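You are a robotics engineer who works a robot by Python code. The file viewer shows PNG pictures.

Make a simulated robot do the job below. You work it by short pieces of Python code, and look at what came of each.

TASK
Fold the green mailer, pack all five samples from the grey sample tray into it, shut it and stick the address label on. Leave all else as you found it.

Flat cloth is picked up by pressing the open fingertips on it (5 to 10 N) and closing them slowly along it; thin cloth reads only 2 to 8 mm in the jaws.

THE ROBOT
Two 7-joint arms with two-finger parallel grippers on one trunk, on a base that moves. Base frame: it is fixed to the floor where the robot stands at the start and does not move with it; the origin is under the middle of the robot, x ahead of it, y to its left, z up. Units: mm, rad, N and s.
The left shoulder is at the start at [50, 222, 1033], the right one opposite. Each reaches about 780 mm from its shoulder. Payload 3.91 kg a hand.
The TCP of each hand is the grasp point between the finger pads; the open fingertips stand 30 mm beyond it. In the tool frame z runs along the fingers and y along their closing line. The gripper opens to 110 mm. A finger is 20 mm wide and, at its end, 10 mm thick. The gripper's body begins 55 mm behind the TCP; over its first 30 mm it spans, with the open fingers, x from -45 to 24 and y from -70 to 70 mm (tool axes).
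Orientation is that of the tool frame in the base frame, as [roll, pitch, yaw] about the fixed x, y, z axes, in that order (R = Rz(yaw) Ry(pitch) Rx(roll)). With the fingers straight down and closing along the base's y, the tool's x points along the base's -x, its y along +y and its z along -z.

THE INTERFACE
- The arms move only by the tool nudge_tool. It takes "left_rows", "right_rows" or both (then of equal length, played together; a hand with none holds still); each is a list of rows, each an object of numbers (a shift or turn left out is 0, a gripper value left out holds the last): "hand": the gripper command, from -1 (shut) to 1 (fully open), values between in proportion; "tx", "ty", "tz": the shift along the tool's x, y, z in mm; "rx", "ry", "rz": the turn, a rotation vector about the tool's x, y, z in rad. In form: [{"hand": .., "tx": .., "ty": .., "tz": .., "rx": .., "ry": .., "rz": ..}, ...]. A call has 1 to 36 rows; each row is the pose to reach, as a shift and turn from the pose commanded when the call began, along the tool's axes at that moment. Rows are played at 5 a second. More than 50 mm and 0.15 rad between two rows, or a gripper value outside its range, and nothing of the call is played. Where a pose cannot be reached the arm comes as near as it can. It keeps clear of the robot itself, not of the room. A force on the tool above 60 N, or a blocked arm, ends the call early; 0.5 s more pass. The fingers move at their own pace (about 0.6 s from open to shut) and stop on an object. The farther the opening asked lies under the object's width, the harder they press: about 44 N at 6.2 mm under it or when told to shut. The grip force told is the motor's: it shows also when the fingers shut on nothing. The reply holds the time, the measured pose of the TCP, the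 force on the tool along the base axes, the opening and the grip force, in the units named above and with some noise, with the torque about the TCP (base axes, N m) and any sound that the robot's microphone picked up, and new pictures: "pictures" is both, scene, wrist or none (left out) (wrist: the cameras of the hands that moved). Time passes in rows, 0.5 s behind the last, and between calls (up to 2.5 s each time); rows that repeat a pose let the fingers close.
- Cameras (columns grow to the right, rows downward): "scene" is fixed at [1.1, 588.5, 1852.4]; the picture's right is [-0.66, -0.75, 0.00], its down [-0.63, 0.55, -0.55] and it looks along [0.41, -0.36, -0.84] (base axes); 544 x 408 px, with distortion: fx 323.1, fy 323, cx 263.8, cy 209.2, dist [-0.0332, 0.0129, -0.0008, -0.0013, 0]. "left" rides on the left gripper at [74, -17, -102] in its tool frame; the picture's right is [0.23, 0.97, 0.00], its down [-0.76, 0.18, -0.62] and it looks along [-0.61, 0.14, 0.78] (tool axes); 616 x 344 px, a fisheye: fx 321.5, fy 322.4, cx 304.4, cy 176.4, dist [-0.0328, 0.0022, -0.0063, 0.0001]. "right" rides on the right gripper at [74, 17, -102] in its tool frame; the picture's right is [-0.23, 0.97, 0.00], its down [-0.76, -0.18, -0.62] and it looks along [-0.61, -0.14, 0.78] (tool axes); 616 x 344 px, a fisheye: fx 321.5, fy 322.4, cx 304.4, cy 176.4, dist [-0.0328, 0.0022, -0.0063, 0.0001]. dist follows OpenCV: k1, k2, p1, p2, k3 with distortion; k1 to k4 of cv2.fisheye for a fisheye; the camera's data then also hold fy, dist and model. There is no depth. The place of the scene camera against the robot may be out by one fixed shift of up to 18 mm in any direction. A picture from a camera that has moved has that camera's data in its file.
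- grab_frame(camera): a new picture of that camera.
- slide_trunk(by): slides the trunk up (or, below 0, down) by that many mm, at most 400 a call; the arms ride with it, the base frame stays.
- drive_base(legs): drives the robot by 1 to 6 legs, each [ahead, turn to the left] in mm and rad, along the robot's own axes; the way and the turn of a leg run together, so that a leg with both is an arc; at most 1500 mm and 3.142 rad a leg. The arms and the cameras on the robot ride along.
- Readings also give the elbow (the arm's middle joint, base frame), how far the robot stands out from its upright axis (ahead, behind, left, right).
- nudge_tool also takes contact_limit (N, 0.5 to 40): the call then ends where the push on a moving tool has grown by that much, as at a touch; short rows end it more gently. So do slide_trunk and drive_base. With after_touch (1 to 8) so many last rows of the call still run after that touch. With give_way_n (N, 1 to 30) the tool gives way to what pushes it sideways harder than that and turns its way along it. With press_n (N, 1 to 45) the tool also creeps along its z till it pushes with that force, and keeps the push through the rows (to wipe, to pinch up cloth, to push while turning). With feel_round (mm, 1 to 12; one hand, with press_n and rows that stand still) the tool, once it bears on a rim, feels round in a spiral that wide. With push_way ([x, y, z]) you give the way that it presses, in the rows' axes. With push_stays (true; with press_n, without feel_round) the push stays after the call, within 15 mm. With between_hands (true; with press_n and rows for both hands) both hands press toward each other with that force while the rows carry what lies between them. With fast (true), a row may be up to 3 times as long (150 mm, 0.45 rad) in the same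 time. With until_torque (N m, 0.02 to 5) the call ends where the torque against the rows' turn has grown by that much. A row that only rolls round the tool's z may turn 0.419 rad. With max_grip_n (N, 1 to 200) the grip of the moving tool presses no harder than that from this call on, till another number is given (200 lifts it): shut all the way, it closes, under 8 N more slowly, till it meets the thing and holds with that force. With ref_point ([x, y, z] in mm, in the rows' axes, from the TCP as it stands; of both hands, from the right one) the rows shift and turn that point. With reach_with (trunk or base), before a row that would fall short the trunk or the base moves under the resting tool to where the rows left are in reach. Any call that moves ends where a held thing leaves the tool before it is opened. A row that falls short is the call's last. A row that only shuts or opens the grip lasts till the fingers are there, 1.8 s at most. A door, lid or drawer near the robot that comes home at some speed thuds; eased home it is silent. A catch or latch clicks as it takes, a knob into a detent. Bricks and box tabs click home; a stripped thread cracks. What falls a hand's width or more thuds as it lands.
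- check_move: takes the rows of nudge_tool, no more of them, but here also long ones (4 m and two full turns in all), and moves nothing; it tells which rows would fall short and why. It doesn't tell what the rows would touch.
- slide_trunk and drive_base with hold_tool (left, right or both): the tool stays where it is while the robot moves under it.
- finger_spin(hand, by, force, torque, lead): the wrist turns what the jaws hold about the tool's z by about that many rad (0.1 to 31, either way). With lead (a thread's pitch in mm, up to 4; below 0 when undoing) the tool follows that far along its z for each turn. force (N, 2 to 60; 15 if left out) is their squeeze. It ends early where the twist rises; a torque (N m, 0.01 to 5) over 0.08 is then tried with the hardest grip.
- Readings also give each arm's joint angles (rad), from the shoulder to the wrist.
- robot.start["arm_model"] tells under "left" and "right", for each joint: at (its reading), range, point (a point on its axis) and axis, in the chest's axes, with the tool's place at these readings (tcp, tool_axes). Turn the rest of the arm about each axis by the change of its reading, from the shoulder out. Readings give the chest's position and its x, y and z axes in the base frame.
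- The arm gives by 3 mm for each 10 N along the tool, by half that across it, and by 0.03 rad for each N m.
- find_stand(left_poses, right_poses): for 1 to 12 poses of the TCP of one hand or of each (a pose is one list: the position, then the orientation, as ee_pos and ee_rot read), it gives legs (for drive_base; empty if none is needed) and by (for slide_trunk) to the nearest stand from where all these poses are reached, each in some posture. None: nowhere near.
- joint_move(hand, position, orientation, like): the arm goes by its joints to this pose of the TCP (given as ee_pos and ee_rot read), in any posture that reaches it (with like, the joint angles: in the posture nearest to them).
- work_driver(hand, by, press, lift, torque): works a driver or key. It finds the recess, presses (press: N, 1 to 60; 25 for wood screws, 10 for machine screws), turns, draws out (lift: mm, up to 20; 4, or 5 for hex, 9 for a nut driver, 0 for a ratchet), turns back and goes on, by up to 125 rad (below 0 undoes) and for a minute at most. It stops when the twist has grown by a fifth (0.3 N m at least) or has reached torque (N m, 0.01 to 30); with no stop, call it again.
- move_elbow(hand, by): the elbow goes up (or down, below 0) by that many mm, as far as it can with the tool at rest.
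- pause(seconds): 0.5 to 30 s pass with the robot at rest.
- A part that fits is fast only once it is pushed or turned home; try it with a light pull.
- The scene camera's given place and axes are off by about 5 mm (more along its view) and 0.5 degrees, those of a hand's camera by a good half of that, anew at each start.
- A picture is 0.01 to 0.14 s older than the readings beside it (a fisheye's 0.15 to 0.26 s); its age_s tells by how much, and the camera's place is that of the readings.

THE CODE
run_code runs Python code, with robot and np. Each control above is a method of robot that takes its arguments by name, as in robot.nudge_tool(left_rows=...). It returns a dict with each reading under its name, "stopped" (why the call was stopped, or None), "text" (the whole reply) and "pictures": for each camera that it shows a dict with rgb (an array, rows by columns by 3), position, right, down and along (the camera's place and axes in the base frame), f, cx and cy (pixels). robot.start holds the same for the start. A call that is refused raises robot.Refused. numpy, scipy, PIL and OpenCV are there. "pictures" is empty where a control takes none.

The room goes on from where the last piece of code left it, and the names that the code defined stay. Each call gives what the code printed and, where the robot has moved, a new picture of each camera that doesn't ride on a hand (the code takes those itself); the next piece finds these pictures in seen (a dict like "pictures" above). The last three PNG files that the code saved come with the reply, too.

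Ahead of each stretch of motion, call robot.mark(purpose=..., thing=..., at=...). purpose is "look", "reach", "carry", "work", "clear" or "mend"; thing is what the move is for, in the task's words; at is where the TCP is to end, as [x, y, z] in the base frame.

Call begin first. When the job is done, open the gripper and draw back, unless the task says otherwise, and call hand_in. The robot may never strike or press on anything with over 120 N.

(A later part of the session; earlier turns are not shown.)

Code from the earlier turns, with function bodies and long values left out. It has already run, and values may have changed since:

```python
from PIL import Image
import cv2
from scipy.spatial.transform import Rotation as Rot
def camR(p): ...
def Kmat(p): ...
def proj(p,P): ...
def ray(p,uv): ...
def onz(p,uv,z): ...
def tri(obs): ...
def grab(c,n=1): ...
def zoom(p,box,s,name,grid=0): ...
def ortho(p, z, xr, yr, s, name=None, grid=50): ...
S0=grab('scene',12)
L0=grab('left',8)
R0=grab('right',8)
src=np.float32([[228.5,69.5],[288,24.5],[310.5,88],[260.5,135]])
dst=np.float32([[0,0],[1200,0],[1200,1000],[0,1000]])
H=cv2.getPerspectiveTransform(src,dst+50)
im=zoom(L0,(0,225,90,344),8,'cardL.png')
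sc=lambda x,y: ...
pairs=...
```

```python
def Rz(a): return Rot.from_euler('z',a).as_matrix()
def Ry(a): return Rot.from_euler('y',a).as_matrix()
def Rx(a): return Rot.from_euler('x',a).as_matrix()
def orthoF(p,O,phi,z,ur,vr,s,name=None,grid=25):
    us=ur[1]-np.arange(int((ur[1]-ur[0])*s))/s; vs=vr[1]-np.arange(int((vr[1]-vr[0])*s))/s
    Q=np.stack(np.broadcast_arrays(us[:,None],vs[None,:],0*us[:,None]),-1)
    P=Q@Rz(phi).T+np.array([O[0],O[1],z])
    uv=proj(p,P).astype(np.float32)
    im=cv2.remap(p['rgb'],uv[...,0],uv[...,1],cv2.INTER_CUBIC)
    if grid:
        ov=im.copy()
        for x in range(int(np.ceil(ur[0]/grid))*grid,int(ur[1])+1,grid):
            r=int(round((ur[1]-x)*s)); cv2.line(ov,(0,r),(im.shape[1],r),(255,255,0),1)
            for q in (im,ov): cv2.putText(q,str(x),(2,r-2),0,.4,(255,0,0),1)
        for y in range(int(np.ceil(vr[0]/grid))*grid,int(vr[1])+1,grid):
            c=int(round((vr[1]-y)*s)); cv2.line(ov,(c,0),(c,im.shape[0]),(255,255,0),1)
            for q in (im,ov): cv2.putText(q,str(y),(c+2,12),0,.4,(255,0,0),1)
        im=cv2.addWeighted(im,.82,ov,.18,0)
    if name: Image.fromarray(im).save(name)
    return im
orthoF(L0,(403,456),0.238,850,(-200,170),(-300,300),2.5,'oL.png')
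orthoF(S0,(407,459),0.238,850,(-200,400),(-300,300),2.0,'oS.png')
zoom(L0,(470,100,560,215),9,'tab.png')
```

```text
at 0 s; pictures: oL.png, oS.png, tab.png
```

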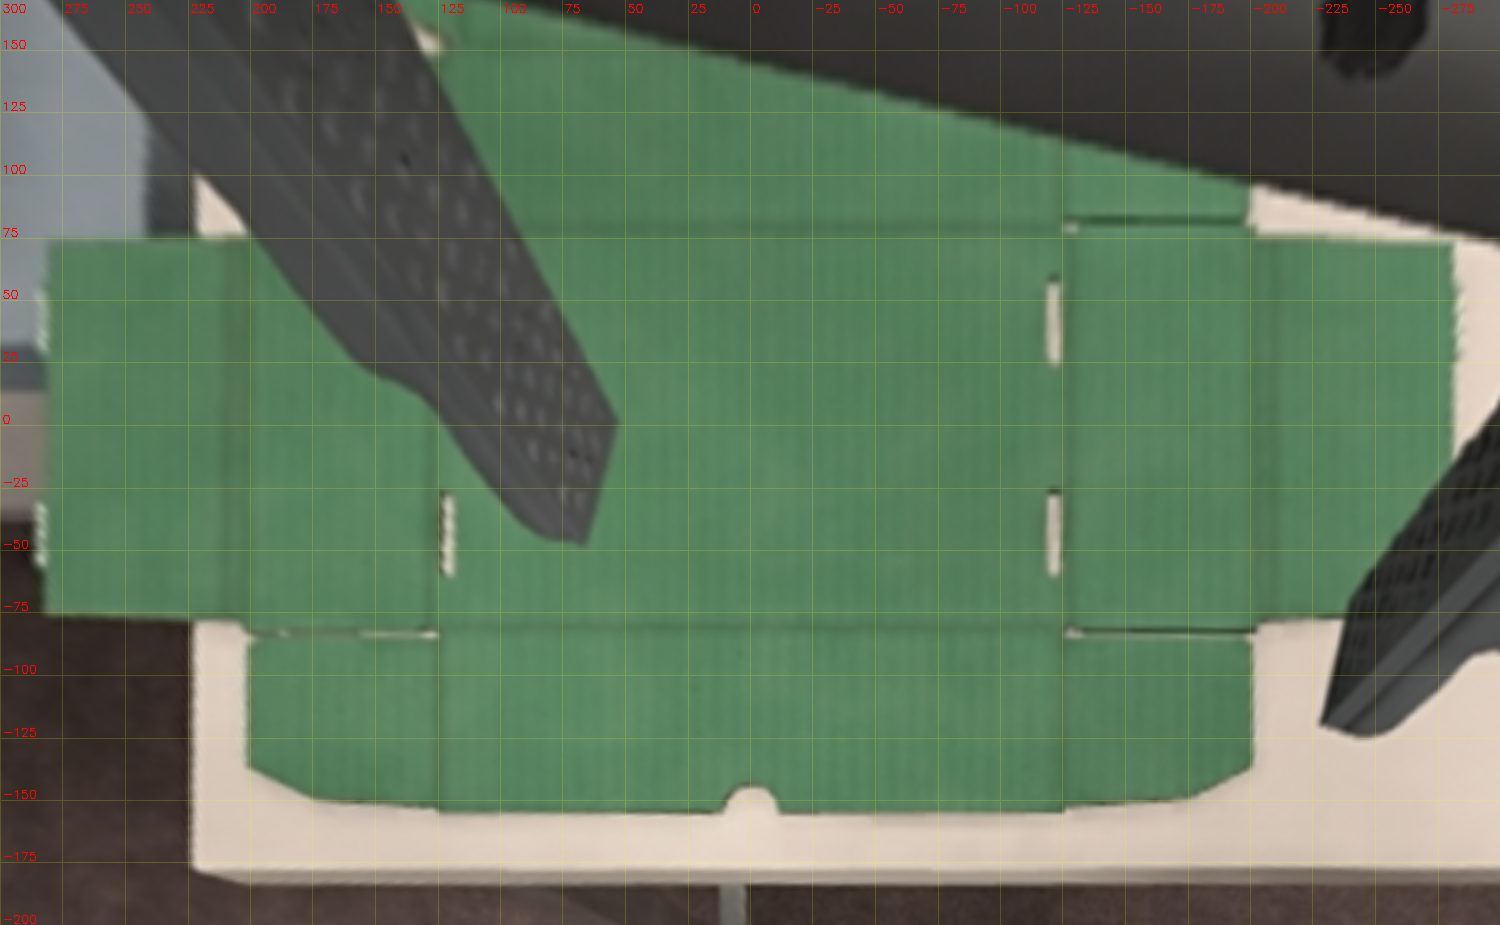

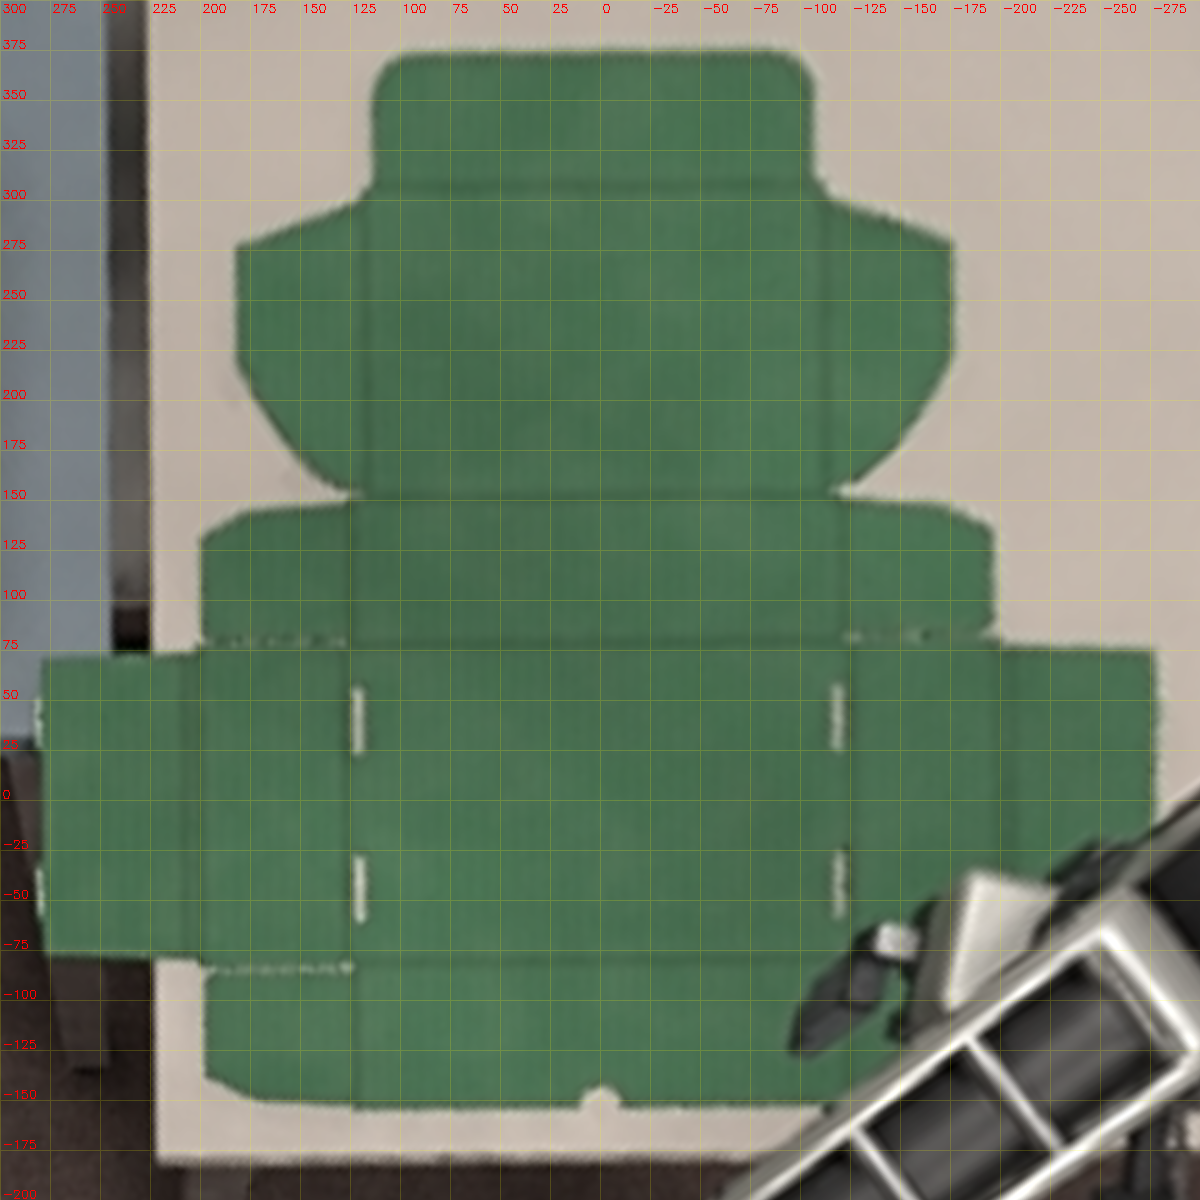

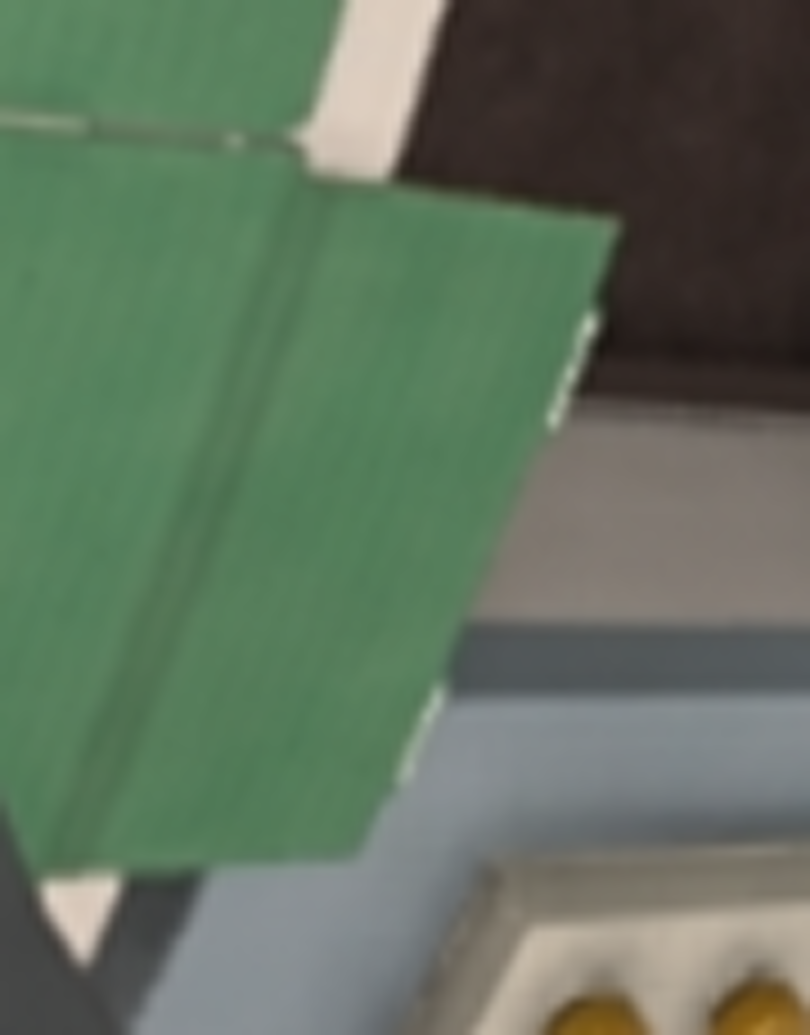

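```python
from scipy.optimize import least_squares
from scipy.spatial.transform import Slerp
AM=robot.start['arm_model']
PHI=0.238; RT=Rz(PHI); ZT=848.
def T2W(p): return RT@np.array([p[0],p[1],0.])+[0,0,p[2]+ZT]
def W2T(P): return (np.asarray(P,float)-[0,0,ZT])@RT
RD=np.diag([-1.,1,-1])
def ori(yaw=0,fwd=0,left=0):
    # table-frame orientation; fingers lean forward (+u) by fwd and to the left (+v) by left, degrees
    return Rx(np.radians(left))@Ry(-np.radians(fwd))@Rz(np.radians(yaw))@RD
def fk(h,q):
    m=AM[h]; R=np.eye(3); t=np.zeros(3); pts=[]
    for i in range(7):
        a=np.array(m['axis'][i]); a/=np.linalg.norm(a); p=np.array(m['point'][i]); pts.append(R@p+t)
        Ri=Rot.from_rotvec(a*(q[i]-m['at'][i])).as_matrix()
        t=t+R@(p-Ri@p); R=R@Ri
    return R@np.array(m['tcp'])+t, R@np.array(m['tool_axes']).T, np.array(pts)
def ik(h,p,R,chest,q0=None):
    m=AM[h]; lo,hi=np.array(m['range']).T
    q0=np.array(m['at']) if q0 is None else np.array(q0)
    def f(q):
        pp,RR,_=fk(h,q)
        return np.r_[pp+chest-p,200*Rot.from_matrix(RR@R.T).as_rotvec(),0.5*(q-q0)]
    s=least_squares(f,np.clip(q0,lo+.051,hi-.051),bounds=(lo+.05,hi-.05))
    return s.x,np.linalg.norm(s.fun[:6]),fk(h,s.x)[2][3]+chest
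def tip2tcp(tip,R,off=(0,0,30)): return np.asarray(tip,float)-R@np.array(off,float)
u0,v0=420,130
tests=[('right','hold0',(499-55,348-100,3),ori(0,25,0)),('right','hold1',(u0-55,v0-100,3),ori(0,25,0)),
('left','tuck',(u0+335,v0+111-55,12),ori(0,0,-12)),('left','tuck25',(u0+335,v0+111-55,12),ori(0,25,-12)),('left','lidtop',(u0+80,v0+90,250),ori(0,10,-35)),
('left','fw',(u0-154+55,v0+70,14),ori(-90,15,0)),('left','fw+',(u0-154+55,v0+70,14),ori(90,15,0)),('left','wing',(u0,v0+281-55,12),ori(0,0,-12)),('left','roll',(u0,v0+125,20),ori()),
('right','hold2',(u0+10,v0-80,3),ori(90)),('right','hold2b',(u0+10,v0-80,3),ori(0)),('right','wingR',(u0,v0-226,12),ori(0,0,12)),('right','yellow',(575,-587,5),ori()),('right','green',(633,-498,5),ori())]
for dz in (0,100):
  print('dz',dz)
  for h,n,tip,R in tests:
    q,e,el=ik(h,tip2tcp(tip,R),R,np.array([60,-7,1033+dz-ZT]))
    print(h,n,round(e,1),q.round(2),el.round())
print([np.linalg.norm(np.array(AM['left']['point'][i])-AM['left']['point'][j]) for i,j in ((1,3),(3,5),(5,6))])
```

```text
dz 0
right hold0 280.0 [-1.1   2.52  1.26  2.29 -1.82  0.65 -1.42] [ 338. -388.  294.]
right hold1 107.7 [-1.1   2.52  1.31  2.46 -1.75  1.06 -1.29] [ 338. -388.  294.]
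left tuck 118.1 [-1.1   2.52  0.87  1.23 -0.89  0.9  -2.77] [339. 377. 287.]
left tuck25 63.8 [-1.1   2.52  0.84  1.34 -1.16  0.62 -2.55] [339. 378. 286.]
left lidtop 0.0 [-0.36  2.27  0.65  1.55 -0.43  1.34 -2.72] [195. 436. 367.]
left fw 70.5 [-1.1   2.34  1.33  2.46 -1.4   1.57 -2.95] [309. 416. 280.]
left fw+ 52.6 [-0.46  2.32  0.61  2.46 -1.2   1.07 -0.35] [218. 425. 367.]
left wing 0.0 [-0.26  1.85  0.22  1.94 -1.14  1.35 -2.76] [151. 500. 263.]
left roll 0.0 [-0.5   2.29  0.46  2.14 -1.09  1.13 -2.34] [223. 433. 355.]
right hold2 130.3 [-1.1   2.52  1.25  2.26 -1.5   0.93 -2.95] [ 338. -388.  293.]
right hold2b 123.9 [-1.1   2.52  1.24  2.16 -1.31  0.95 -1.7 ] [ 338. -388.  293.]
right wingR 0.0 [-0.91  2.52  0.97  2.11 -1.1   0.98 -1.94] [ 315. -390.  330.]
right yellow 70.7 [-1.1   2.05  0.92  1.13 -1.47  1.35 -2.95] [ 250. -486.  242.]
right green 53.8 [-1.1   2.3   0.78  1.03 -1.22  1.27 -2.95] [ 303. -442.  267.]
dz 100
right hold0 308.0 [-1.1   2.52  1.07  2.32 -1.98  0.55 -1.34] [ 339. -389.  390.]
right hold1 137.5 [-1.1   2.52  0.96  2.46 -2.02  0.8  -1.23] [ 339. -390.  388.]
left tuck 143.9 [-1.1   2.52  0.66  1.37 -0.83  0.65 -2.8 ] [339. 380. 383.]
left tuck25 99.9 [-1.1   2.52  0.62  1.47 -1.19  0.36 -2.47] [339. 380. 383.]
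left lidtop 0.0 [-0.44  2.14  0.57  1.77 -0.57  1.1  -2.74] [197. 460. 431.]
left fw 53.2 [-0.92  2.52  0.5   2.46 -1.88  0.83 -2.95] [317. 382. 421.]
left fw+ 51.6 [-0.83  2.52  0.43  2.46 -1.79  0.75  0.06] [304. 383. 437.]
left wing 0.0 [-0.59  1.87  0.22  1.93 -1.24  1.04 -2.79] [178. 498. 351.]
left roll 0.0 [-0.81  2.3   0.44  2.14 -1.37  0.91 -2.19] [271. 431. 414.]
right hold2 154.1 [-1.1   2.52  0.97  2.29 -1.7   0.7  -2.95] [ 339. -390.  388.]
right hold2b 150.9 [-1.1   2.52  0.98  2.21 -1.48  0.71 -1.67] [ 339. -390.  388.]
right wingR 15.1 [-1.1   2.52  0.83  2.14 -1.4   0.76 -1.84] [ 339. -392.  386.]
right yellow 70.7 [-1.1   2.13  0.52  1.18 -1.3   0.96 -2.95] [ 267. -476.  345.]
right green 63.4 [-1.1   2.39  0.39  1.15 -1.02  0.88 -2.95] [ 317. -427.  369.]
[np.float64(298.306067655353), np.float64(288.7120537836964), np.float64(55.00009090901578)]
at 0 s; pictures: none, as the robot has not moved
```

```python
ST={'r':robot.start}
def pose(h,r=None):
    r=r or ST['r']
    return W2T(r[h+'_ee_pos']), RT.T@Rot.from_euler('xyz',r[h+'_ee_rot']).as_matrix()
def torows(p0,R0,poses):
    rows=[]
    for p,R,g in poses:
        t=R0.T@(np.asarray(p)-p0); rv=Rot.from_matrix(R0.T@R).as_rotvec()
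        d=dict(tx=t[0],ty=t[1],tz=t[2],rx=rv[0],ry=rv[1],rz=rv[2])
        if g is not None: d['hand']=float(np.clip(g/55.-1,-1,1))
        rows.append({k:float(v) for k,v in d.items()})
    return rows
def virt(p,R,stand):  # pose in table frame -> as if robot stood at its start
    return np.asarray(p)-np.array([stand[0],stand[1],-ZT+stand[2]]),R
for h,n,tip,R in tests:
    p0=np.array(robot.start[h+'_ee_pos']); R0_=Rot.from_euler('xyz',robot.start[h+'_ee_rot']).as_matrix()
    p,R=virt(tip2tcp(tip,R),R,(60,-7,0))
    r=robot.check_move(**{h+'_rows':torows(p0,R0_,[(p,R,None)])})
    print(h,n,p.round(),r['text'][:400])
    best=ik(h,tip2tcp(tip,R),R,np.array([60,-7,1033-ZT]),q0=[1.2,.8,-1.0,1.2,0,1.2,-1.5])
    print('   ik',round(best[1],1),best[0].round(2),best[2].round())
```

```text
right hold0 [371. 255. 878.] right hand would fall short: row 1 (row 1: joint 2 at its end (1 is at the shoulder); short by 366.0 mm and 0.262 rad; no clear posture reaches the last pose from here; it does with the tool turned by [0.332, 0.367, 0.157] rad about the base axes; with reach_with the robot looks for a place from which the rows are in reach)
   ik 49.8 [ 1.64 -0.35 -1.57  1.37 -1.95  1.46 -1.43] [ 382. -108.  203.]
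right hold1 [292.  37. 878.] right hand would fall short: row 1 (row 1: joint 2 at its end (1 is at the shoulder); short by 143.0 mm and 0.157 rad; another posture of the arm reaches the last pose; with reach_with the robot looks for a place from which the rows are in reach)
   ik 0.0 [ 1.86  0.04 -1.68  2.18 -1.76  1.56 -0.99] [ 397. -222.  267.]
left tuck [695. 199. 889.] left hand would fall short: row 1 (row 1: joint 1, 2 at its end (1 is at the shoulder); short by 156.0 mm and 0.052 rad; no clear posture reaches the last pose from here; it does with the base 200.0 mm ahead and 0.0 to the left; with reach_with the robot looks for a place from which the rows are in reach)
   ik 45.4 [ 1.61  0.16 -1.39  0.3  -1.57  1.48 -2.95] [406. 244. 200.]
left tuck25 [682. 199. 887.] left hand would fall short: row 1 (row 1: joint 1, 2 at its end (1 is at the shoulder); short by 72.0 mm and 0.07 rad; another posture of the arm reaches the last pose; with reach_with the robot looks for a place from which the rows are in reach)
   ik 0.0 [ 1.7   0.42 -1.8   0.83 -1.35  1.04 -2.71] [388. 318. 216.]
left lidtop [ 435.  244. 1122.] every row is in reach
   ik 0.0 [ 1.79  1.   -1.03  1.55 -1.07  1.75 -2.28] [279. 456. 234.]
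left fw [253. 207. 891.] left hand would fall short: row 1 (row 1: joint 4, 7 at its end (1 is at the shoulder); short by 105.0 mm and 0.663 rad; the last pose is in reach with the trunk moved by -150.0 mm; with reach_with the robot looks for a place from which the rows are in reach)
   ik 52.7 [-0.31  2.52  0.43  2.46  2.08 -0.86 -0.47] [202. 383. 414.]
left fw+ [253. 207. 891.] left hand would fall short: row 1 (row 1: joint 4 at its end (1 is at the shoulder); short by 101.0 mm and 0.628 rad; the last pose is in reach with the trunk moved by -150.0 mm; with reach_with the robot looks for a place from which the rows are in reach)
   ik 52.6 [ 1.2   0.98 -0.9   2.46 -1.51  1.96 -0.16] [280. 454. 131.]
left wing [360. 369. 889.] every row is in reach
   ik 0.0 [ 1.22  1.47 -1.06  1.94 -1.35  1.64 -2.66] [157. 510. 178.]
left roll [360. 262. 898.] every row is in reach
   ik 0.0 [ 1.45  1.15 -1.23  2.14 -1.49  1.79 -2.15] [249. 479. 175.]
right hold2 [370.  57. 881.] right hand would fall short: row 1 (row 1: joint 1, 2 at its end (1 is at the shoulder); short by 170.0 mm and 0.628 rad; another posture of the arm reaches the last pose; with reach_with the robot looks for a place from which the rows are in reach)
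   ik 0.0 [ 1.78  0.09 -1.67  1.65  1.77 -1.48 -0.03] [ 402. -237.  246.]
right hold2b [370.  57. 881.] right hand would fall short: row 1 (row 1: joint 1, 2 at its end (1 is at the shoulder); short by 169.0 mm and 0.0 rad; another posture of the arm reaches the last pose; with reach_with the robot looks for a place from which the rows are in reach)
   ik 0.0 [ 1.83  0.09 -1.72  1.65 -1.32  1.43 -1.61] [ 399. -235.  258.]
right wingR [360. -95. 889.] every row is in reach
   ik 0.0 [ 1.56  0.75 -1.41  2.11 -1.45  1.5  -1.78] [ 342. -417.  186.]
right yellow [ 515. -580.  883.] right hand would fall short: row 1 (row 1: joint 1, 7 at its end (1 is at the shoulder); short by 149.0 mm and 0.0 rad; another posture of the arm reaches the last pose; with reach_with the robot looks for a place from which the rows are in reach)
   ik 70.2 [ 1.89  1.12 -1.97  1.11 -1.57  1.42 -2.95] [ 251. -489.  223.]
right green [ 573. -491.  883.] right hand would fall short: row 1 (row 1: joint 1, 7 at its end (1 is at the shoulder); short by 99.0 mm and 0.0 rad; the last pose is in reach with the trunk moved by 50.0 mm; with reach_with the robot looks for a place from which the rows are in reach)
   ik 48.8 [ 1.73  0.9  -1.74  0.95 -1.57  1.5  -2.95] [ 308. -451.  213.]
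at 0 s; pictures: scene
```

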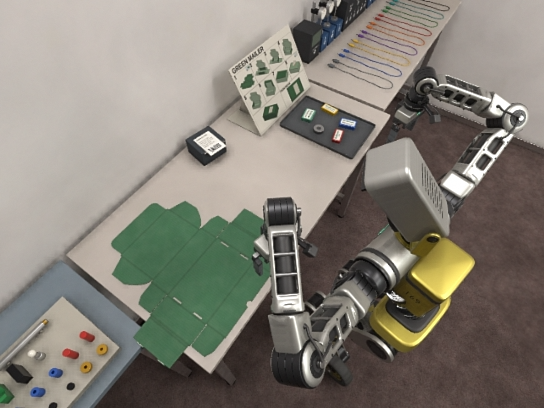

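```python
def rec(r,quiet=False):
    ST['r']=r
    if not quiet:
        print('t',r['time'],'stopped:',r['stopped'])
        for h in ('left','right'):
            p,R=pose(h,r)
            print(' ',h,'tip',(p+R@[0,0,30]).round(1),'z',R[:,2].round(2),'F',(np.array(r[h+'_contact_force'])@RT).round(1),'gap',r[h+'_finger_gap'],r[h+'_grasp_force'],'q',np.round(r[h+'_joint angles'],2))
        known=('time','left_','right_','trunk travel','robot x','stands out','chest')
        for l in r['text'].split('\n'):
            if not l.startswith(known): print('  >',l)
    return r
def eul(R): return Rot.from_matrix(RT@R).as_euler('xyz').tolist()
def mark(purpose,thing,p): robot.mark(purpose=purpose,thing=thing,at=[float(x) for x in T2W(p)])
def chestT(): return W2T(ST['r']['chest position'])
Rh=ori(0,25,0); pL=tip2tcp((499-50,348,45),Rh)
mark('reach','green mailer',pL)
r=rec(robot.drive_base(legs=[[30,0.24]]))
print(r['robot x, y, heading'],chestT(),r['stands out'])
for dz in (0,60,120):
    c=chestT()+[0,0,dz]
    for h,n,tip,R in [('left','h0',(449,348,3),Rh),('left','h1',(342,30,3),Rh),('right','tuck',(392+325,30-111+55,12),ori(0,20,12)),('left','fw',(392-154+55,60,14),ori(90,15,0)),('right','hold',(392,-50,3),ori(0,0,10))]:
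        q,e,el=ik(h,tip2tcp(tip,R),R,c,q0=[1.2,.8,-1.0,1.2,-1.2,1.2,-1.5]); print(dz,n,round(e,1),q.round(2),el.round())
```

```text
t 1.6 stopped: None
  left tip [269.5 319.7 236.8] z [ 0. -0. -1.] F [-0.7 -0.   0.1] gap 109.9 0.0 q [ 0.29  2.1   0.45  2.01 -0.72  1.93 -2.49]
  right tip [ 323.2 -302.4  226.3] z [-0. -0. -1.] F [0.4 0.1 0.3] gap 109.8 0.1 q [-0.04  2.16  0.66  1.93 -0.78  1.83 -2.45]
[30.2, 1.6, 0.236] [ 30.28   -4.979 185.2  ] [342.0, 293.0, 548.0, 537.0]
0 h0 0.0 [ 1.15  1.5  -1.07  2.18 -1.83  1.32 -2.44] [120. 513. 178.]
0 h1 0.0 [ 1.59  0.32 -1.51  2.39 -1.9   1.8  -1.13] [369. 292. 192.]
0 tuck 0.0 [ 1.6  -0.11 -1.44  0.34 -1.65  1.24 -2.66] [ 374. -175.  196.]
0 fw 5.5 [ 1.44  0.36 -1.27  2.46 -1.68  1.96  0.45] [363. 305. 153.]
0 hold 0.0 [ 1.46  0.55 -1.32  2.03 -1.56  1.61 -1.67] [ 343. -366.  160.]
60 h0 0.0 [ 1.04  1.49 -1.18  2.17 -1.98  1.15 -2.39] [120. 512. 230.]
60 h1 0.0 [ 1.42  0.33 -1.64  2.38 -2.15  1.79 -1.14] [365. 294. 200.]
60 tuck 0.0 [ 1.5  -0.11 -1.46  0.33 -1.68  1.14 -2.67] [ 373. -175.  226.]
60 fw 7.8 [ 1.23  0.39 -1.4   2.46 -1.97  1.96  0.38] [348. 311. 154.]
60 hold 0.0 [ 1.34  0.56 -1.41  2.03 -1.71  1.52 -1.7 ] [ 336. -370.  189.]
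120 h0 0.0 [ 0.94  1.45 -1.28  2.12 -2.14  1.01 -2.32] [129. 510. 277.]
120 h1 0.0 [ 1.26  0.35 -1.76  2.31 -2.39  1.74 -1.18] [352. 300. 213.]
120 tuck 2.6 [ 1.4  -0.2  -1.47  0.14 -1.65  1.02 -2.79] [ 364. -147.  259.]
120 fw 0.0 [ 0.95  0.45 -1.45  2.46 -2.33  1.96  0.23] [307. 328. 146.]
120 hold 0.0 [ 1.23  0.56 -1.49  1.99 -1.85  1.42 -1.73] [ 328. -370.  220.]
at 2 s; pictures: scene
```

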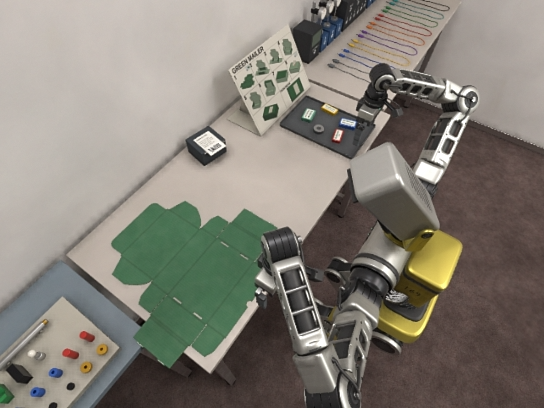

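```python
S1=grab('scene',8); L1=grab('left',6); R1=grab('right',6)
# find the plane height at which the two left-camera views agree
for z in (840,844,848,852,856):
    a=orthoF(L0,(403,456),0.238,z,(-175,20),(-215,60),1.5,grid=0); b=orthoF(L1,(403,456),0.238,z,(-175,20),(-215,60),1.5,grid=0)
    ga=a[...,0].astype(np.float32); gb=b[...,0].astype(np.float32)
    print(z, cv2.phaseCorrelate(cv2.Sobel(ga,-1,1,0)**2+cv2.Sobel(ga,-1,0,1)**2,cv2.Sobel(gb,-1,1,0)**2+cv2.Sobel(gb,-1,0,1)**2))
print(L0['position'],L1['position'])
orthoF(L1,(403,456),0.238,850,(-200,100),(-300,300),2.0,'oL.png')
orthoF(S1,(0,0),PHI,848,(280,1000),(-720,620),1.2,'oS.png',50)
```

```text
840 ((2.453788840246318, 1.8263719511866725), 0.8231304528978136)
844 ((1.5271808508474862, 2.39318058974942), 0.5018047728361907)
848 ((1.107952923758262, 2.8983793278983967), 0.6552185670829114)
852 ((0.6319229850630279, 3.63777123167813), 0.8252371121630256)
856 ((0.08555557102943112, 4.336956831726525), 0.8310496601057641)
[ 168.   307.6 1216.2] [ 118.7  340.3 1217.1]
at 2 s; pictures: oL.png, oS.png
```

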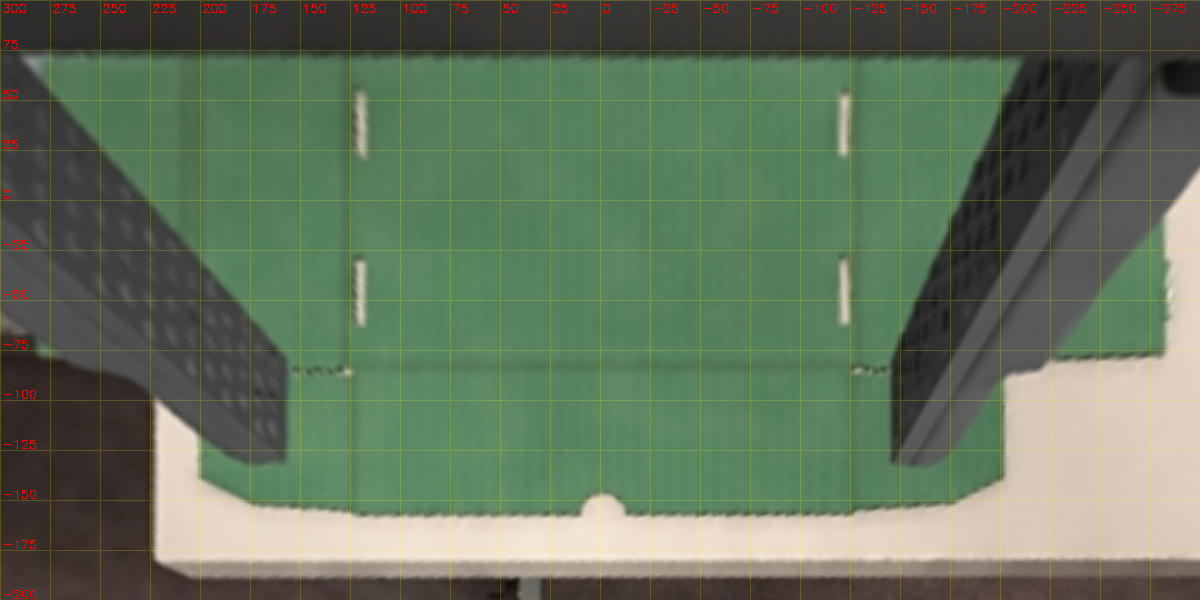

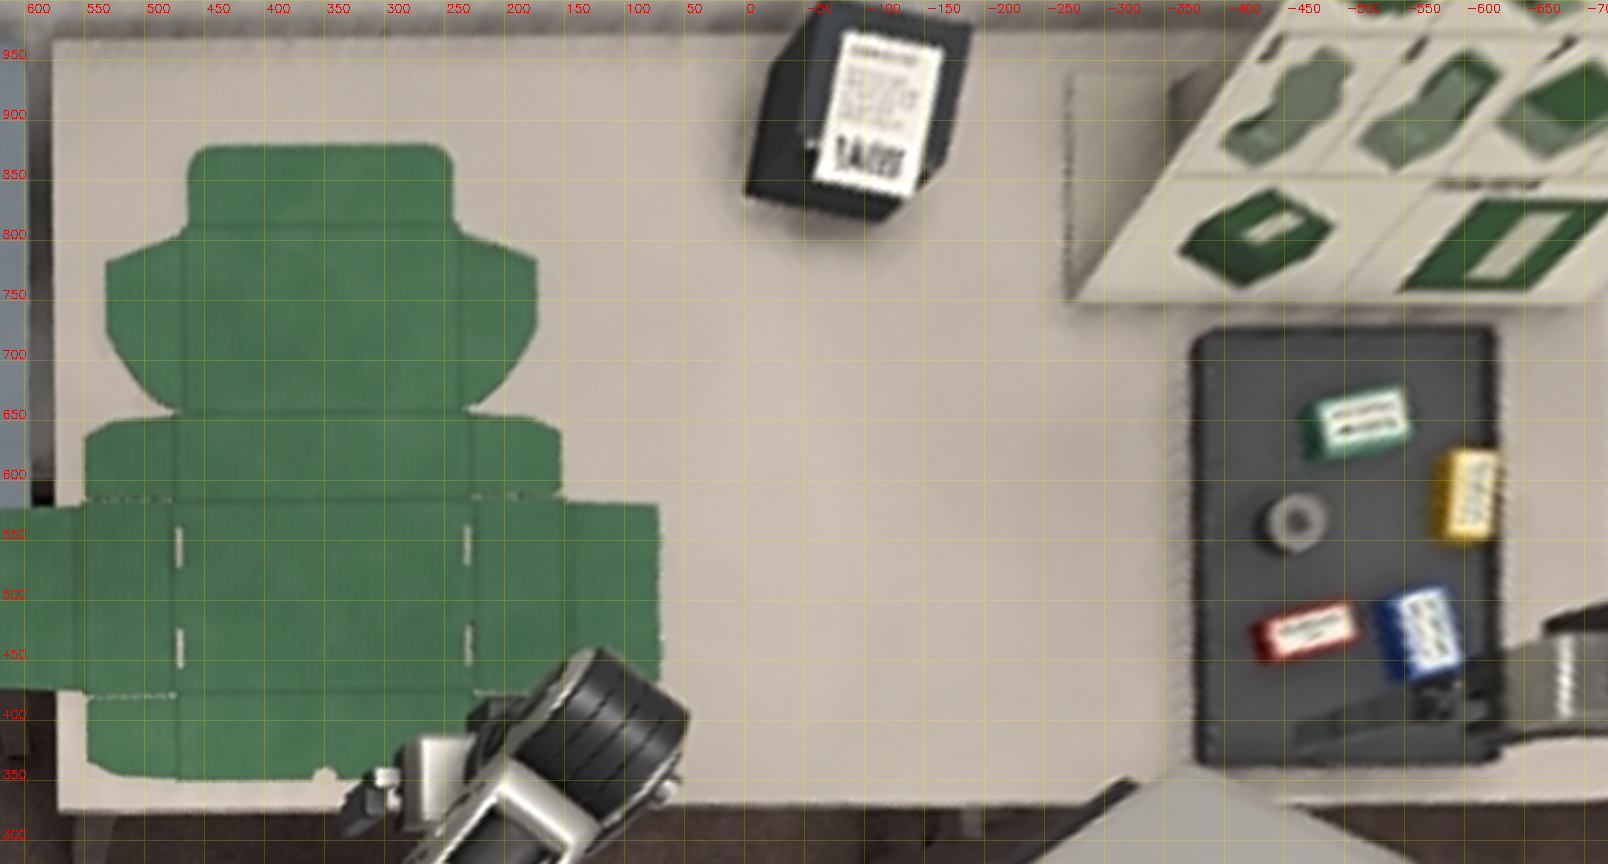

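```python
from scipy.interpolate import PchipInterpolator, CubicHermiteSpline
def dense(p0,R0,g0,wps,v=40.,w=0.12,ease=True):
    P=[np.asarray(p0,float)]+[np.asarray(a[0],float) for a in wps]; Rs=[R0]+[a[1] for a in wps]
    G=[g0]
    for a in wps: G.append(G[-1] if a[2] is None else a[2])
    c=[0]
    for i in range(1,len(P)):
        vv=wps[i-1][3] if len(wps[i-1])>3 else v
        c.append(c[-1]+max(np.linalg.norm(P[i]-P[i-1])/vv,Rot.from_matrix(Rs[i-1].T@Rs[i]).magnitude()/w,.3))
    c=np.array(c); fp=PchipInterpolator(c,np.array(P)); sl=Slerp(c,Rot.from_matrix(np.array(Rs)))
    n=int(np.ceil(c[-1]))+(1 if ease else 0)
    while True:
        s=np.arange(n+1)/n
        if ease and n>2:
            wt=np.ones(n); wt[0]=wt[-1]=.55; s=np.r_[0,np.cumsum(wt)/wt.sum()]
        t=np.clip(s*c[-1],0,c[-1]); pp=fp(t); rr=sl(t)
        if np.linalg.norm(np.diff(pp,axis=0),axis=1).max()<48 and (rr[:-1].inv()*rr[1:]).magnitude().max()<.145: break
        n+=1
    gg=np.interp(t,c,G); useg=any(a[2] is not None for a in wps)
    return [(pp[i],rr[i].as_matrix(),gg[i] if useg else None) for i in range(1,n+1)]
GAP={'left':110.,'right':110.}
def plan(h,wps,**k):
    p0,R0=pose(h); return dense(p0,R0,GAP[h],wps,**k)
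def play(left=None,right=None,check=False,quiet=False,**kw):
    d={h:q for h,q in (('left',left),('right',right)) if q}
    n=max(len(q) for q in d.values())
    a={h+'_rows':torows(*pose(h),q+[q[-1]]*(n-len(q))) for h,q in d.items()}
    if check:
        print(n,'rows:',robot.check_move(**a)['text']); return
    r=robot.nudge_tool(**a,**kw)
    for h,q in d.items():
        if q[-1][2] is not None: GAP[h]=q[-1][2]
    return rec(r,quiet)
def down(h): return (pose(h)[1].T@np.array([0,0,-1.])).tolist()
def jm(h,p,R,seed=(1.3,.8,-1.2,1.6,-1.6,1.4,-1.8)):
    q,e,el=ik(h,p,R,chestT(),q0=seed); print('ik',round(e,1),q.round(2),el.round())
    return rec(robot.joint_move(hand=h,position=T2W(p).tolist(),orientation=eul(R),like=q.tolist()))
Rh=ori(0,25,0); pL=tip2tcp((499-35,348,32),Rh)
mark('reach','green mailer',pL-[0,0,25])
jm('left',pL,Rh,seed=(1.3,1.1,-1.2,2.1,-1.8,1.4,-2.1))
L2=grab('left',3)
r=play(left=plan('left',[(pL-[0,0,40],Rh,80)],v=5,ease=False),contact_limit=4)
```

```text
ik 0.0 [ 1.34  1.44 -1.15  2.12 -1.77  1.4  -2.47] [138. 510. 180.]
t 4.6 stopped: None
  left tip [463.8 347.8  31.6] z [ 0.42 -0.   -0.91] F [ 0.5 -0.7 -0.2] gap 109.9 0.1 q [ 1.27  1.43 -1.08  2.12 -1.78  1.41 -2.46]
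  right tip [ 323.5 -302.3  226.4] z [ 0. -0. -1.] F [-0.4 -0.6 -0.1] gap 109.8 0.1 q [-0.04  2.16  0.66  1.93 -0.78  1.82 -2.46]
t 6.0 stopped: stopped in row 5 (left hand): the force on the tool changed by as much as was asked; the commanded pose now lies on the row's line, as far along as the tool got
  left tip [464.2 347.8  19. ] z [ 0.43 -0.   -0.9 ] F [0.2 0.4 0.7] gap 91.5 0.1 q [ 1.24  1.44 -1.09  2.13 -1.81  1.37 -2.45]
  right tip [ 323.3 -302.4  226.3] z [-0. -0. -1.] F [0.9 0.7 0.1] gap 109.8 0.0 q [-0.04  2.16  0.66  1.93 -0.78  1.82 -2.46]
  > left joints allow a turn about the tool's z of: [0.524, -5.411]
  > stopped in row 5 (left hand): the force on the tool changed by as much as was asked; the commanded pose now lies on the row's line, as far along as the tool got
at 6 s; pictures: scene
```

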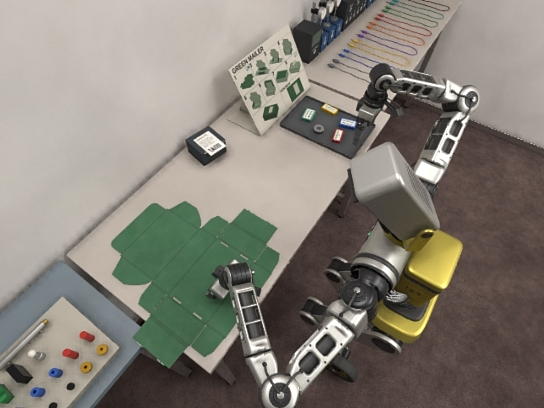

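```python
L3=grab('left',4)
ims=[]
for z in (850,856,862):
    ims.append(np.vstack([orthoF(p,(403,456),0.238,z,(-190,80),(-140,140),1.7) for p in (L1,L3)]))
Image.fromarray(np.hstack(ims)).save('cmp.png')
zoom(L3,(0,0,616,344),2,'L.png')
```

```text
at 6 s; pictures: cmp.png, L.png
```

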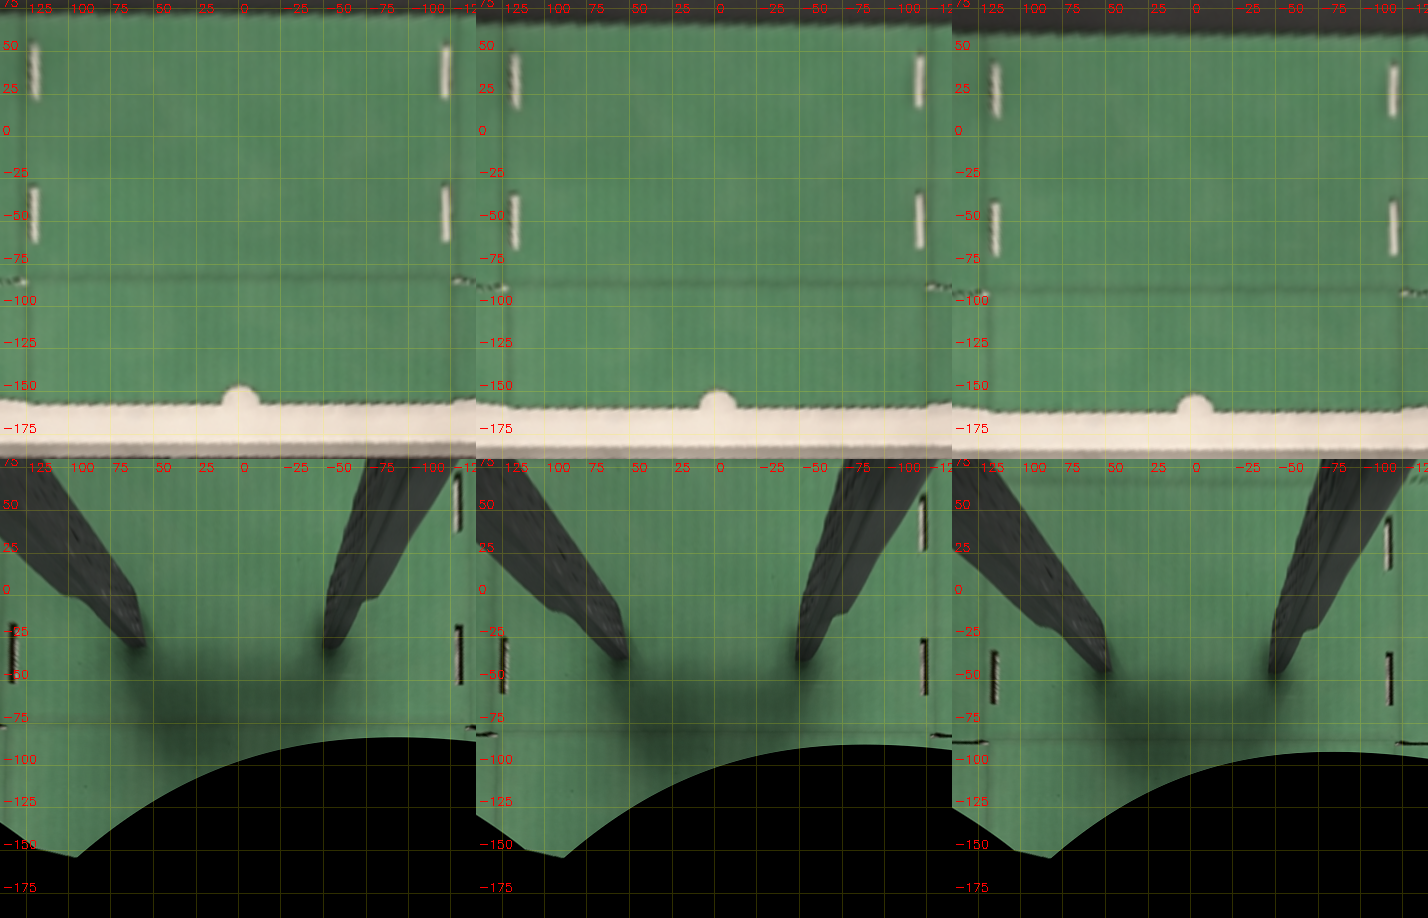

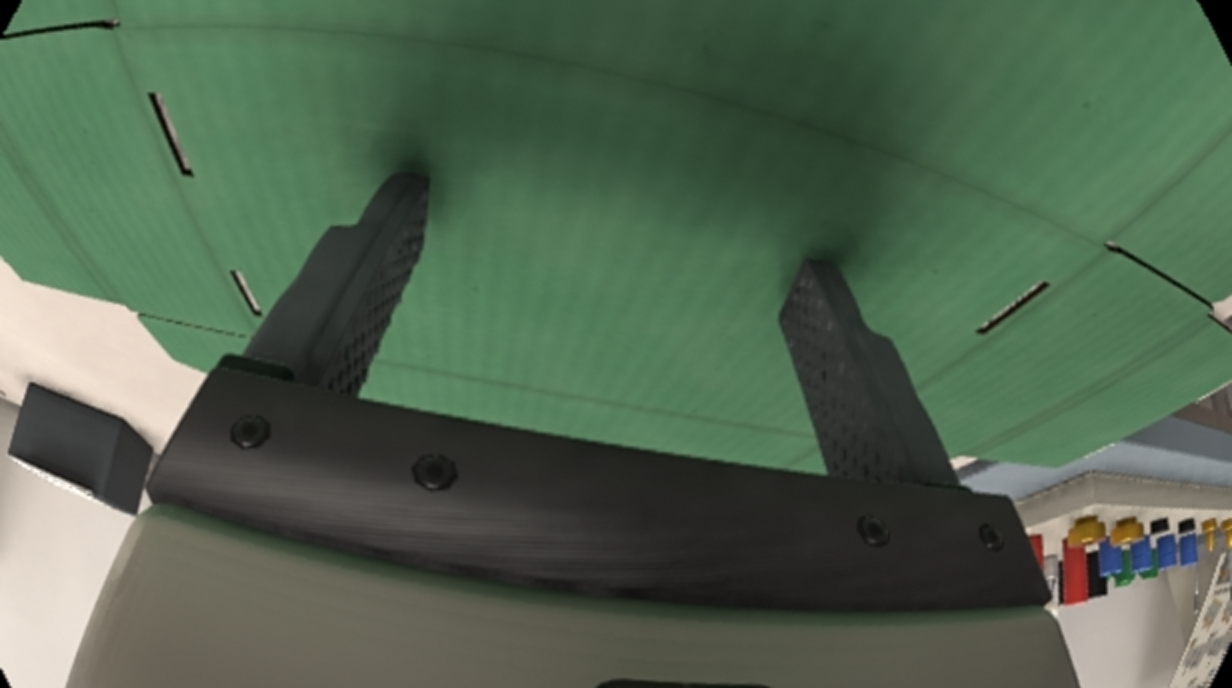

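```python
NOM={}
def toolcam(p,h,r):
    Rw=Rot.from_euler('xyz',r[h+'_ee_rot']).as_matrix(); return Rw.T@(p['position']-np.array(r[h+'_ee_pos'])), camR(p)@Rw
for h in ('left','right'):
    print(toolcam(robot.start['pictures'][h],h,robot.start))
s=0.2278
NOM['left']=(np.array([74.,-17,-102]),toolcam(robot.start['pictures']['left'],'left',robot.start)[1])
NOM['right']=(np.array([74.,17,-102]),toolcam(robot.start['pictures']['right'],'right',robot.start)[1])
def tcam(p,h):
    q=dict(p); q['position']=NOM[h][0]; q['right'],q['down'],q['along']=NOM[h][1]; return q
ims=[]
for h,p in (('left',L0),('right',R0)):
    q=tcam(p,h); row=[]
    for sy in (-1,1):
        pts=np.array([[10,sy*55,30],[-10,sy*55,30],[-10,sy*55,0],[10,sy*55,0],[10,sy*55,30],[10,sy*65,30]])
        uv=proj(q,pts); c=uv[:2].mean(0).astype(int); print(h,sy,uv[:2])
        box=(c[0]-35,c[1]-35,c[0]+35,c[1]+35); im=zoom(p,box,8,'tmp.png',10)
        for a in uv: cv2.circle(im,tuple(((a-box[:2]+.5)*8).astype(int).tolist()),3,(255,255,0),-1)
        row.append(im)
    ims.append(np.hstack(row))
Image.fromarray(np.vstack(ims)).save('tmp.png')
```

```text
(array([  72.707,  -17.13 , -101.09 ]), array([[ 0.227,  0.974,  0.   ],
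       [-0.762,  0.178, -0.623],
       [-0.606,  0.141,  0.782]]))
(array([  75.09 ,   16.886, -102.793]), array([[-0.228,  0.974,  0.001],
       [-0.761, -0.178, -0.624],
       [-0.607, -0.143,  0.782]]))
left -1 [[192.153  88.528]
 [190.141 125.358]]
left 1 [[415.865 134.973]
 [400.902 166.216]]
right -1 [[193.483 134.504]
 [208.443 165.742]]
right 1 [[417.216  88.121]
 [419.22  124.956]]
at 6 s; pictures: tmp.png
```

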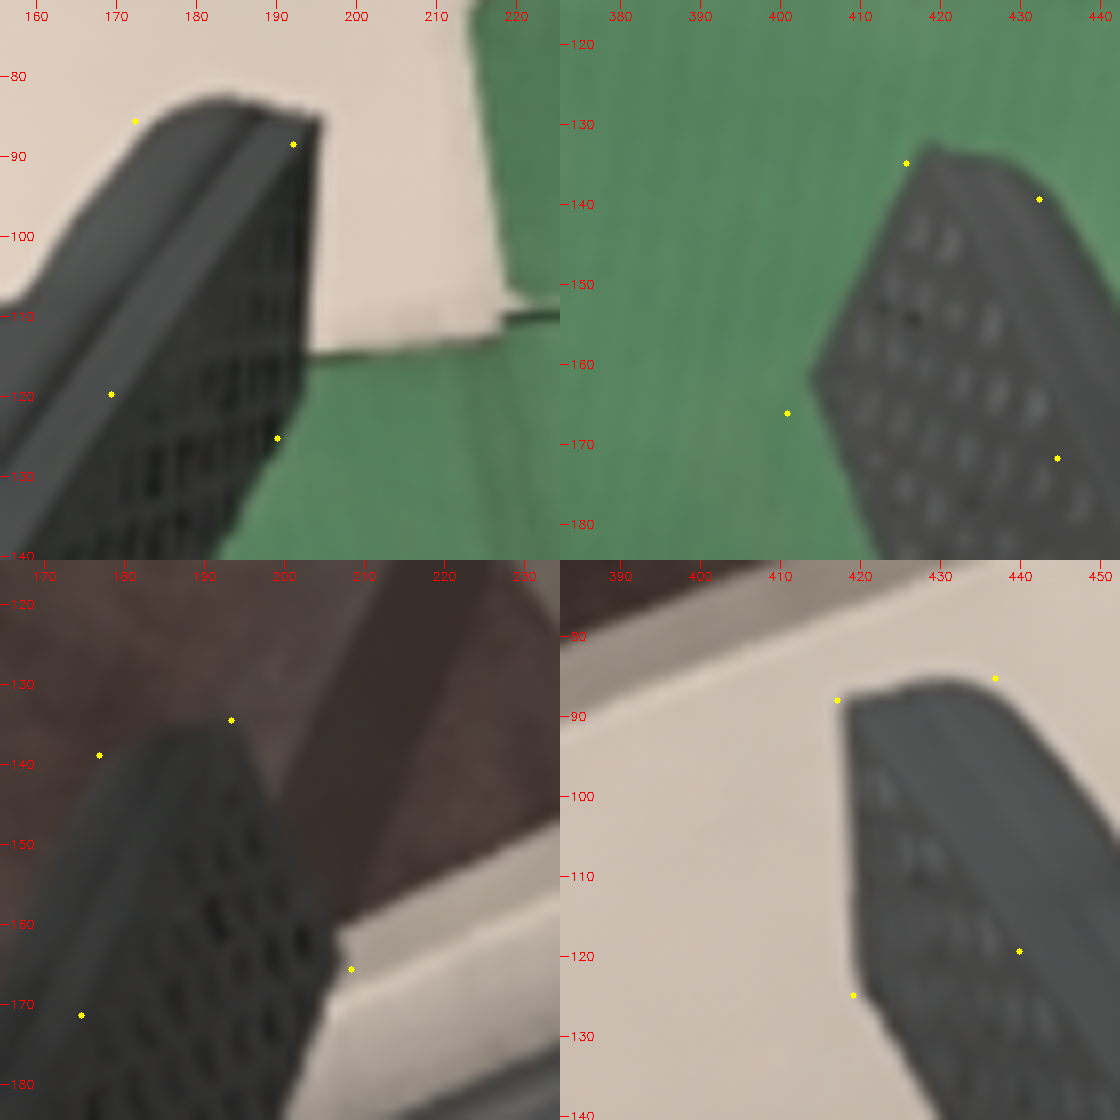

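```python
ZC=862.3
def adj(p,x):
    q=dict(p); R=camR(p); q['position']=p['position']+R.T@x[:3]
    R2=Rot.from_rotvec(x[3:6]).as_matrix()@R; q['right'],q['down'],q['along']=R2; return q
def slotpix(p,P,rad=22):
    # centroid of the non-green pixels near P (world) on the card's plane
    s=3; im=orthoF(p,P[:2],PHI,P[2],(-rad-6,rad+6),(-9,9),s,grid=0).astype(float)
    g=(im[...,1]-.5*(im[...,0]+im[...,2]))/(im[...,1]+5); m=np.median(g); wgt=np.clip((m-g)/m-.35,0,.3)
    ii,jj=np.indices(wgt.shape); ci=(ii*wgt).sum()/wgt.sum(); cj=(jj*wgt).sum()/wgt.sum()
    return proj(p,P+RT@np.array([rad+6-ci/s,9-cj/s,0]))
def B0(U,V,z,O=(403,456)): return RT@np.array([U,V,0.])+[O[0],O[1],z]
obs=[]
for p,c,z,O,lst in ((L0,'l',850,(403,456),[(1,-1),(-1,-1),(-1,1)]),(L1,'l',850,(401,456),[(1,-1),(-1,-1),(-1,1),(1,1)]),(L3,'l',862,(394,455),[(1,-1),(-1,-1),(-1,1)]),(L2,'l',862,(394,455),[(1,-1),(-1,-1),(-1,1)]),(S1,'s',850,(407,459),[(1,-1),(-1,-1),(-1,1),(1,1)])):
    for a,b in lst: obs.append((p,c,('slot',a,b),slotpix(p,B0(41*a,(120 if z==850 else 116)*b,z,O))))
obs+=[(S1,'s',('wing',-1,1),sc(510,1104)),(S1,'s',('wing',1,1),sc(402,1015)),(S1,'s',('wing',1,-1),sc(734,626)),
      (L0,'l',('wing',-1,1),sc(1616,373)),(L0,'l',('wing',1,1),sc(1531,584)),(L0,'l',('wing',1,-1),sc(567,596)),(R0,'r',('wing',1,-1),sc(1793,428))]
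ft={'l':[([10,-55,30],(195.7,85.2)),([-10,-55,30],(193.5,120.5)),([10,55,30],(418.6,132.2)),([-10,55,30],(403.6,161.8))],
    'r':[([10,-55,30],(192.8,134)),([-10,-55,30],(207,164.5)),([10,55,30],(417.7,87.8)),([-10,55,30],(419.5,123.5))]}
def res(x):
    X={'l':x[:6],'r':x[6:12],'s':x[12:18]}; O=x[18:20]; ph=x[20]; d=x[21:25]; out=[]
    for p,c,(k,a,b),uv in obs:
        Q=np.array([a*d[0],b*d[1],0]) if k=='slot' else np.array([a*d[2],b*d[3],0])
        out+=list((proj(adj(p,X[c]),Rz(ph)@Q+[O[0],O[1],ZC])-uv)/(0.3 if (c=='s' and k=='slot') else .7))
    for c,h,p in (('l','left',L0),('r','right',R0)):
        for P,uv in ft[c]: out+=list((proj(adj(tcam(p,h),X[c]),P)-uv)/.7)
    out+=list(x[:3]/2.5)+list(x[3:6]/.005)+list(x[6:9]/2.5)+list(x[9:12]/.005)+list(x[12:15]/11)+list(x[15:18]/.008)
    return np.array(out)
sol=least_squares(res,np.r_[np.zeros(18),395,455,.238,40,117,73,272],x_scale='jac')
x=sol.x; print(x[:6],x[6:12],x[12:18],x[18:],np.sqrt(np.mean(sol.fun**2))); print(sol.fun.round(1))
CAL={'left':x[:6],'right':x[6:12],'scene':x[12:18]}
def G(c,n=3): return adj(grab(c,n),CAL[c])
print(W2T([x[18],x[19],ZC]))
orthoF(adj(L0,CAL['left']),x[18:20],x[20],ZC,(-190,160),(-290,290),2.6,'oL.png')
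orthoF(adj(S1,CAL['scene']),x[18:20],x[20],ZC,(-190,390),(-290,290),2.2,'oS.png')
```

```text
[-1.891 -0.063 -1.426  0.014 -0.002  0.003] [-0.235 -0.254  0.776  0.004 -0.002 -0.001] [ 9.    -3.931  1.339  0.     0.001 -0.006] [400.656 453.036   0.244  43.198 117.882  71.922 274.939] 2.397826351779078
[  2.    1.3   1.7  -1.4   0.7  -1.5   0.3   3.    0.2   0.9  -1.3  -0.4  -2.1   1.5 -11.6 -12.   -0.4   2.8  -1.5  -0.1   5.7   7.4   2.5   1.    4.    0.
  -1.8  -0.1   0.9   1.3   2.1   0.3  -0.2  -1.2  -1.    0.5  -0.9  -0.8  -0.5  -0.3   0.2   0.5  -0.6  -1.1   0.5  -0.2   0.1   0.6   1.   -1.    0.8   0.9
  -1.   -1.   -1.    0.7  -0.4  -0.4   0.9   0.8  -0.3  -1.2  -0.1   0.7  -0.8  -0.   -0.6   2.8  -0.4   0.5  -0.1  -0.1   0.3   0.8  -0.5  -0.2   0.8  -0.4
   0.1   0.    0.2  -0.8]
[496.169 345.807  14.3  ]
at 6 s; pictures: oL.png, oS.png
```

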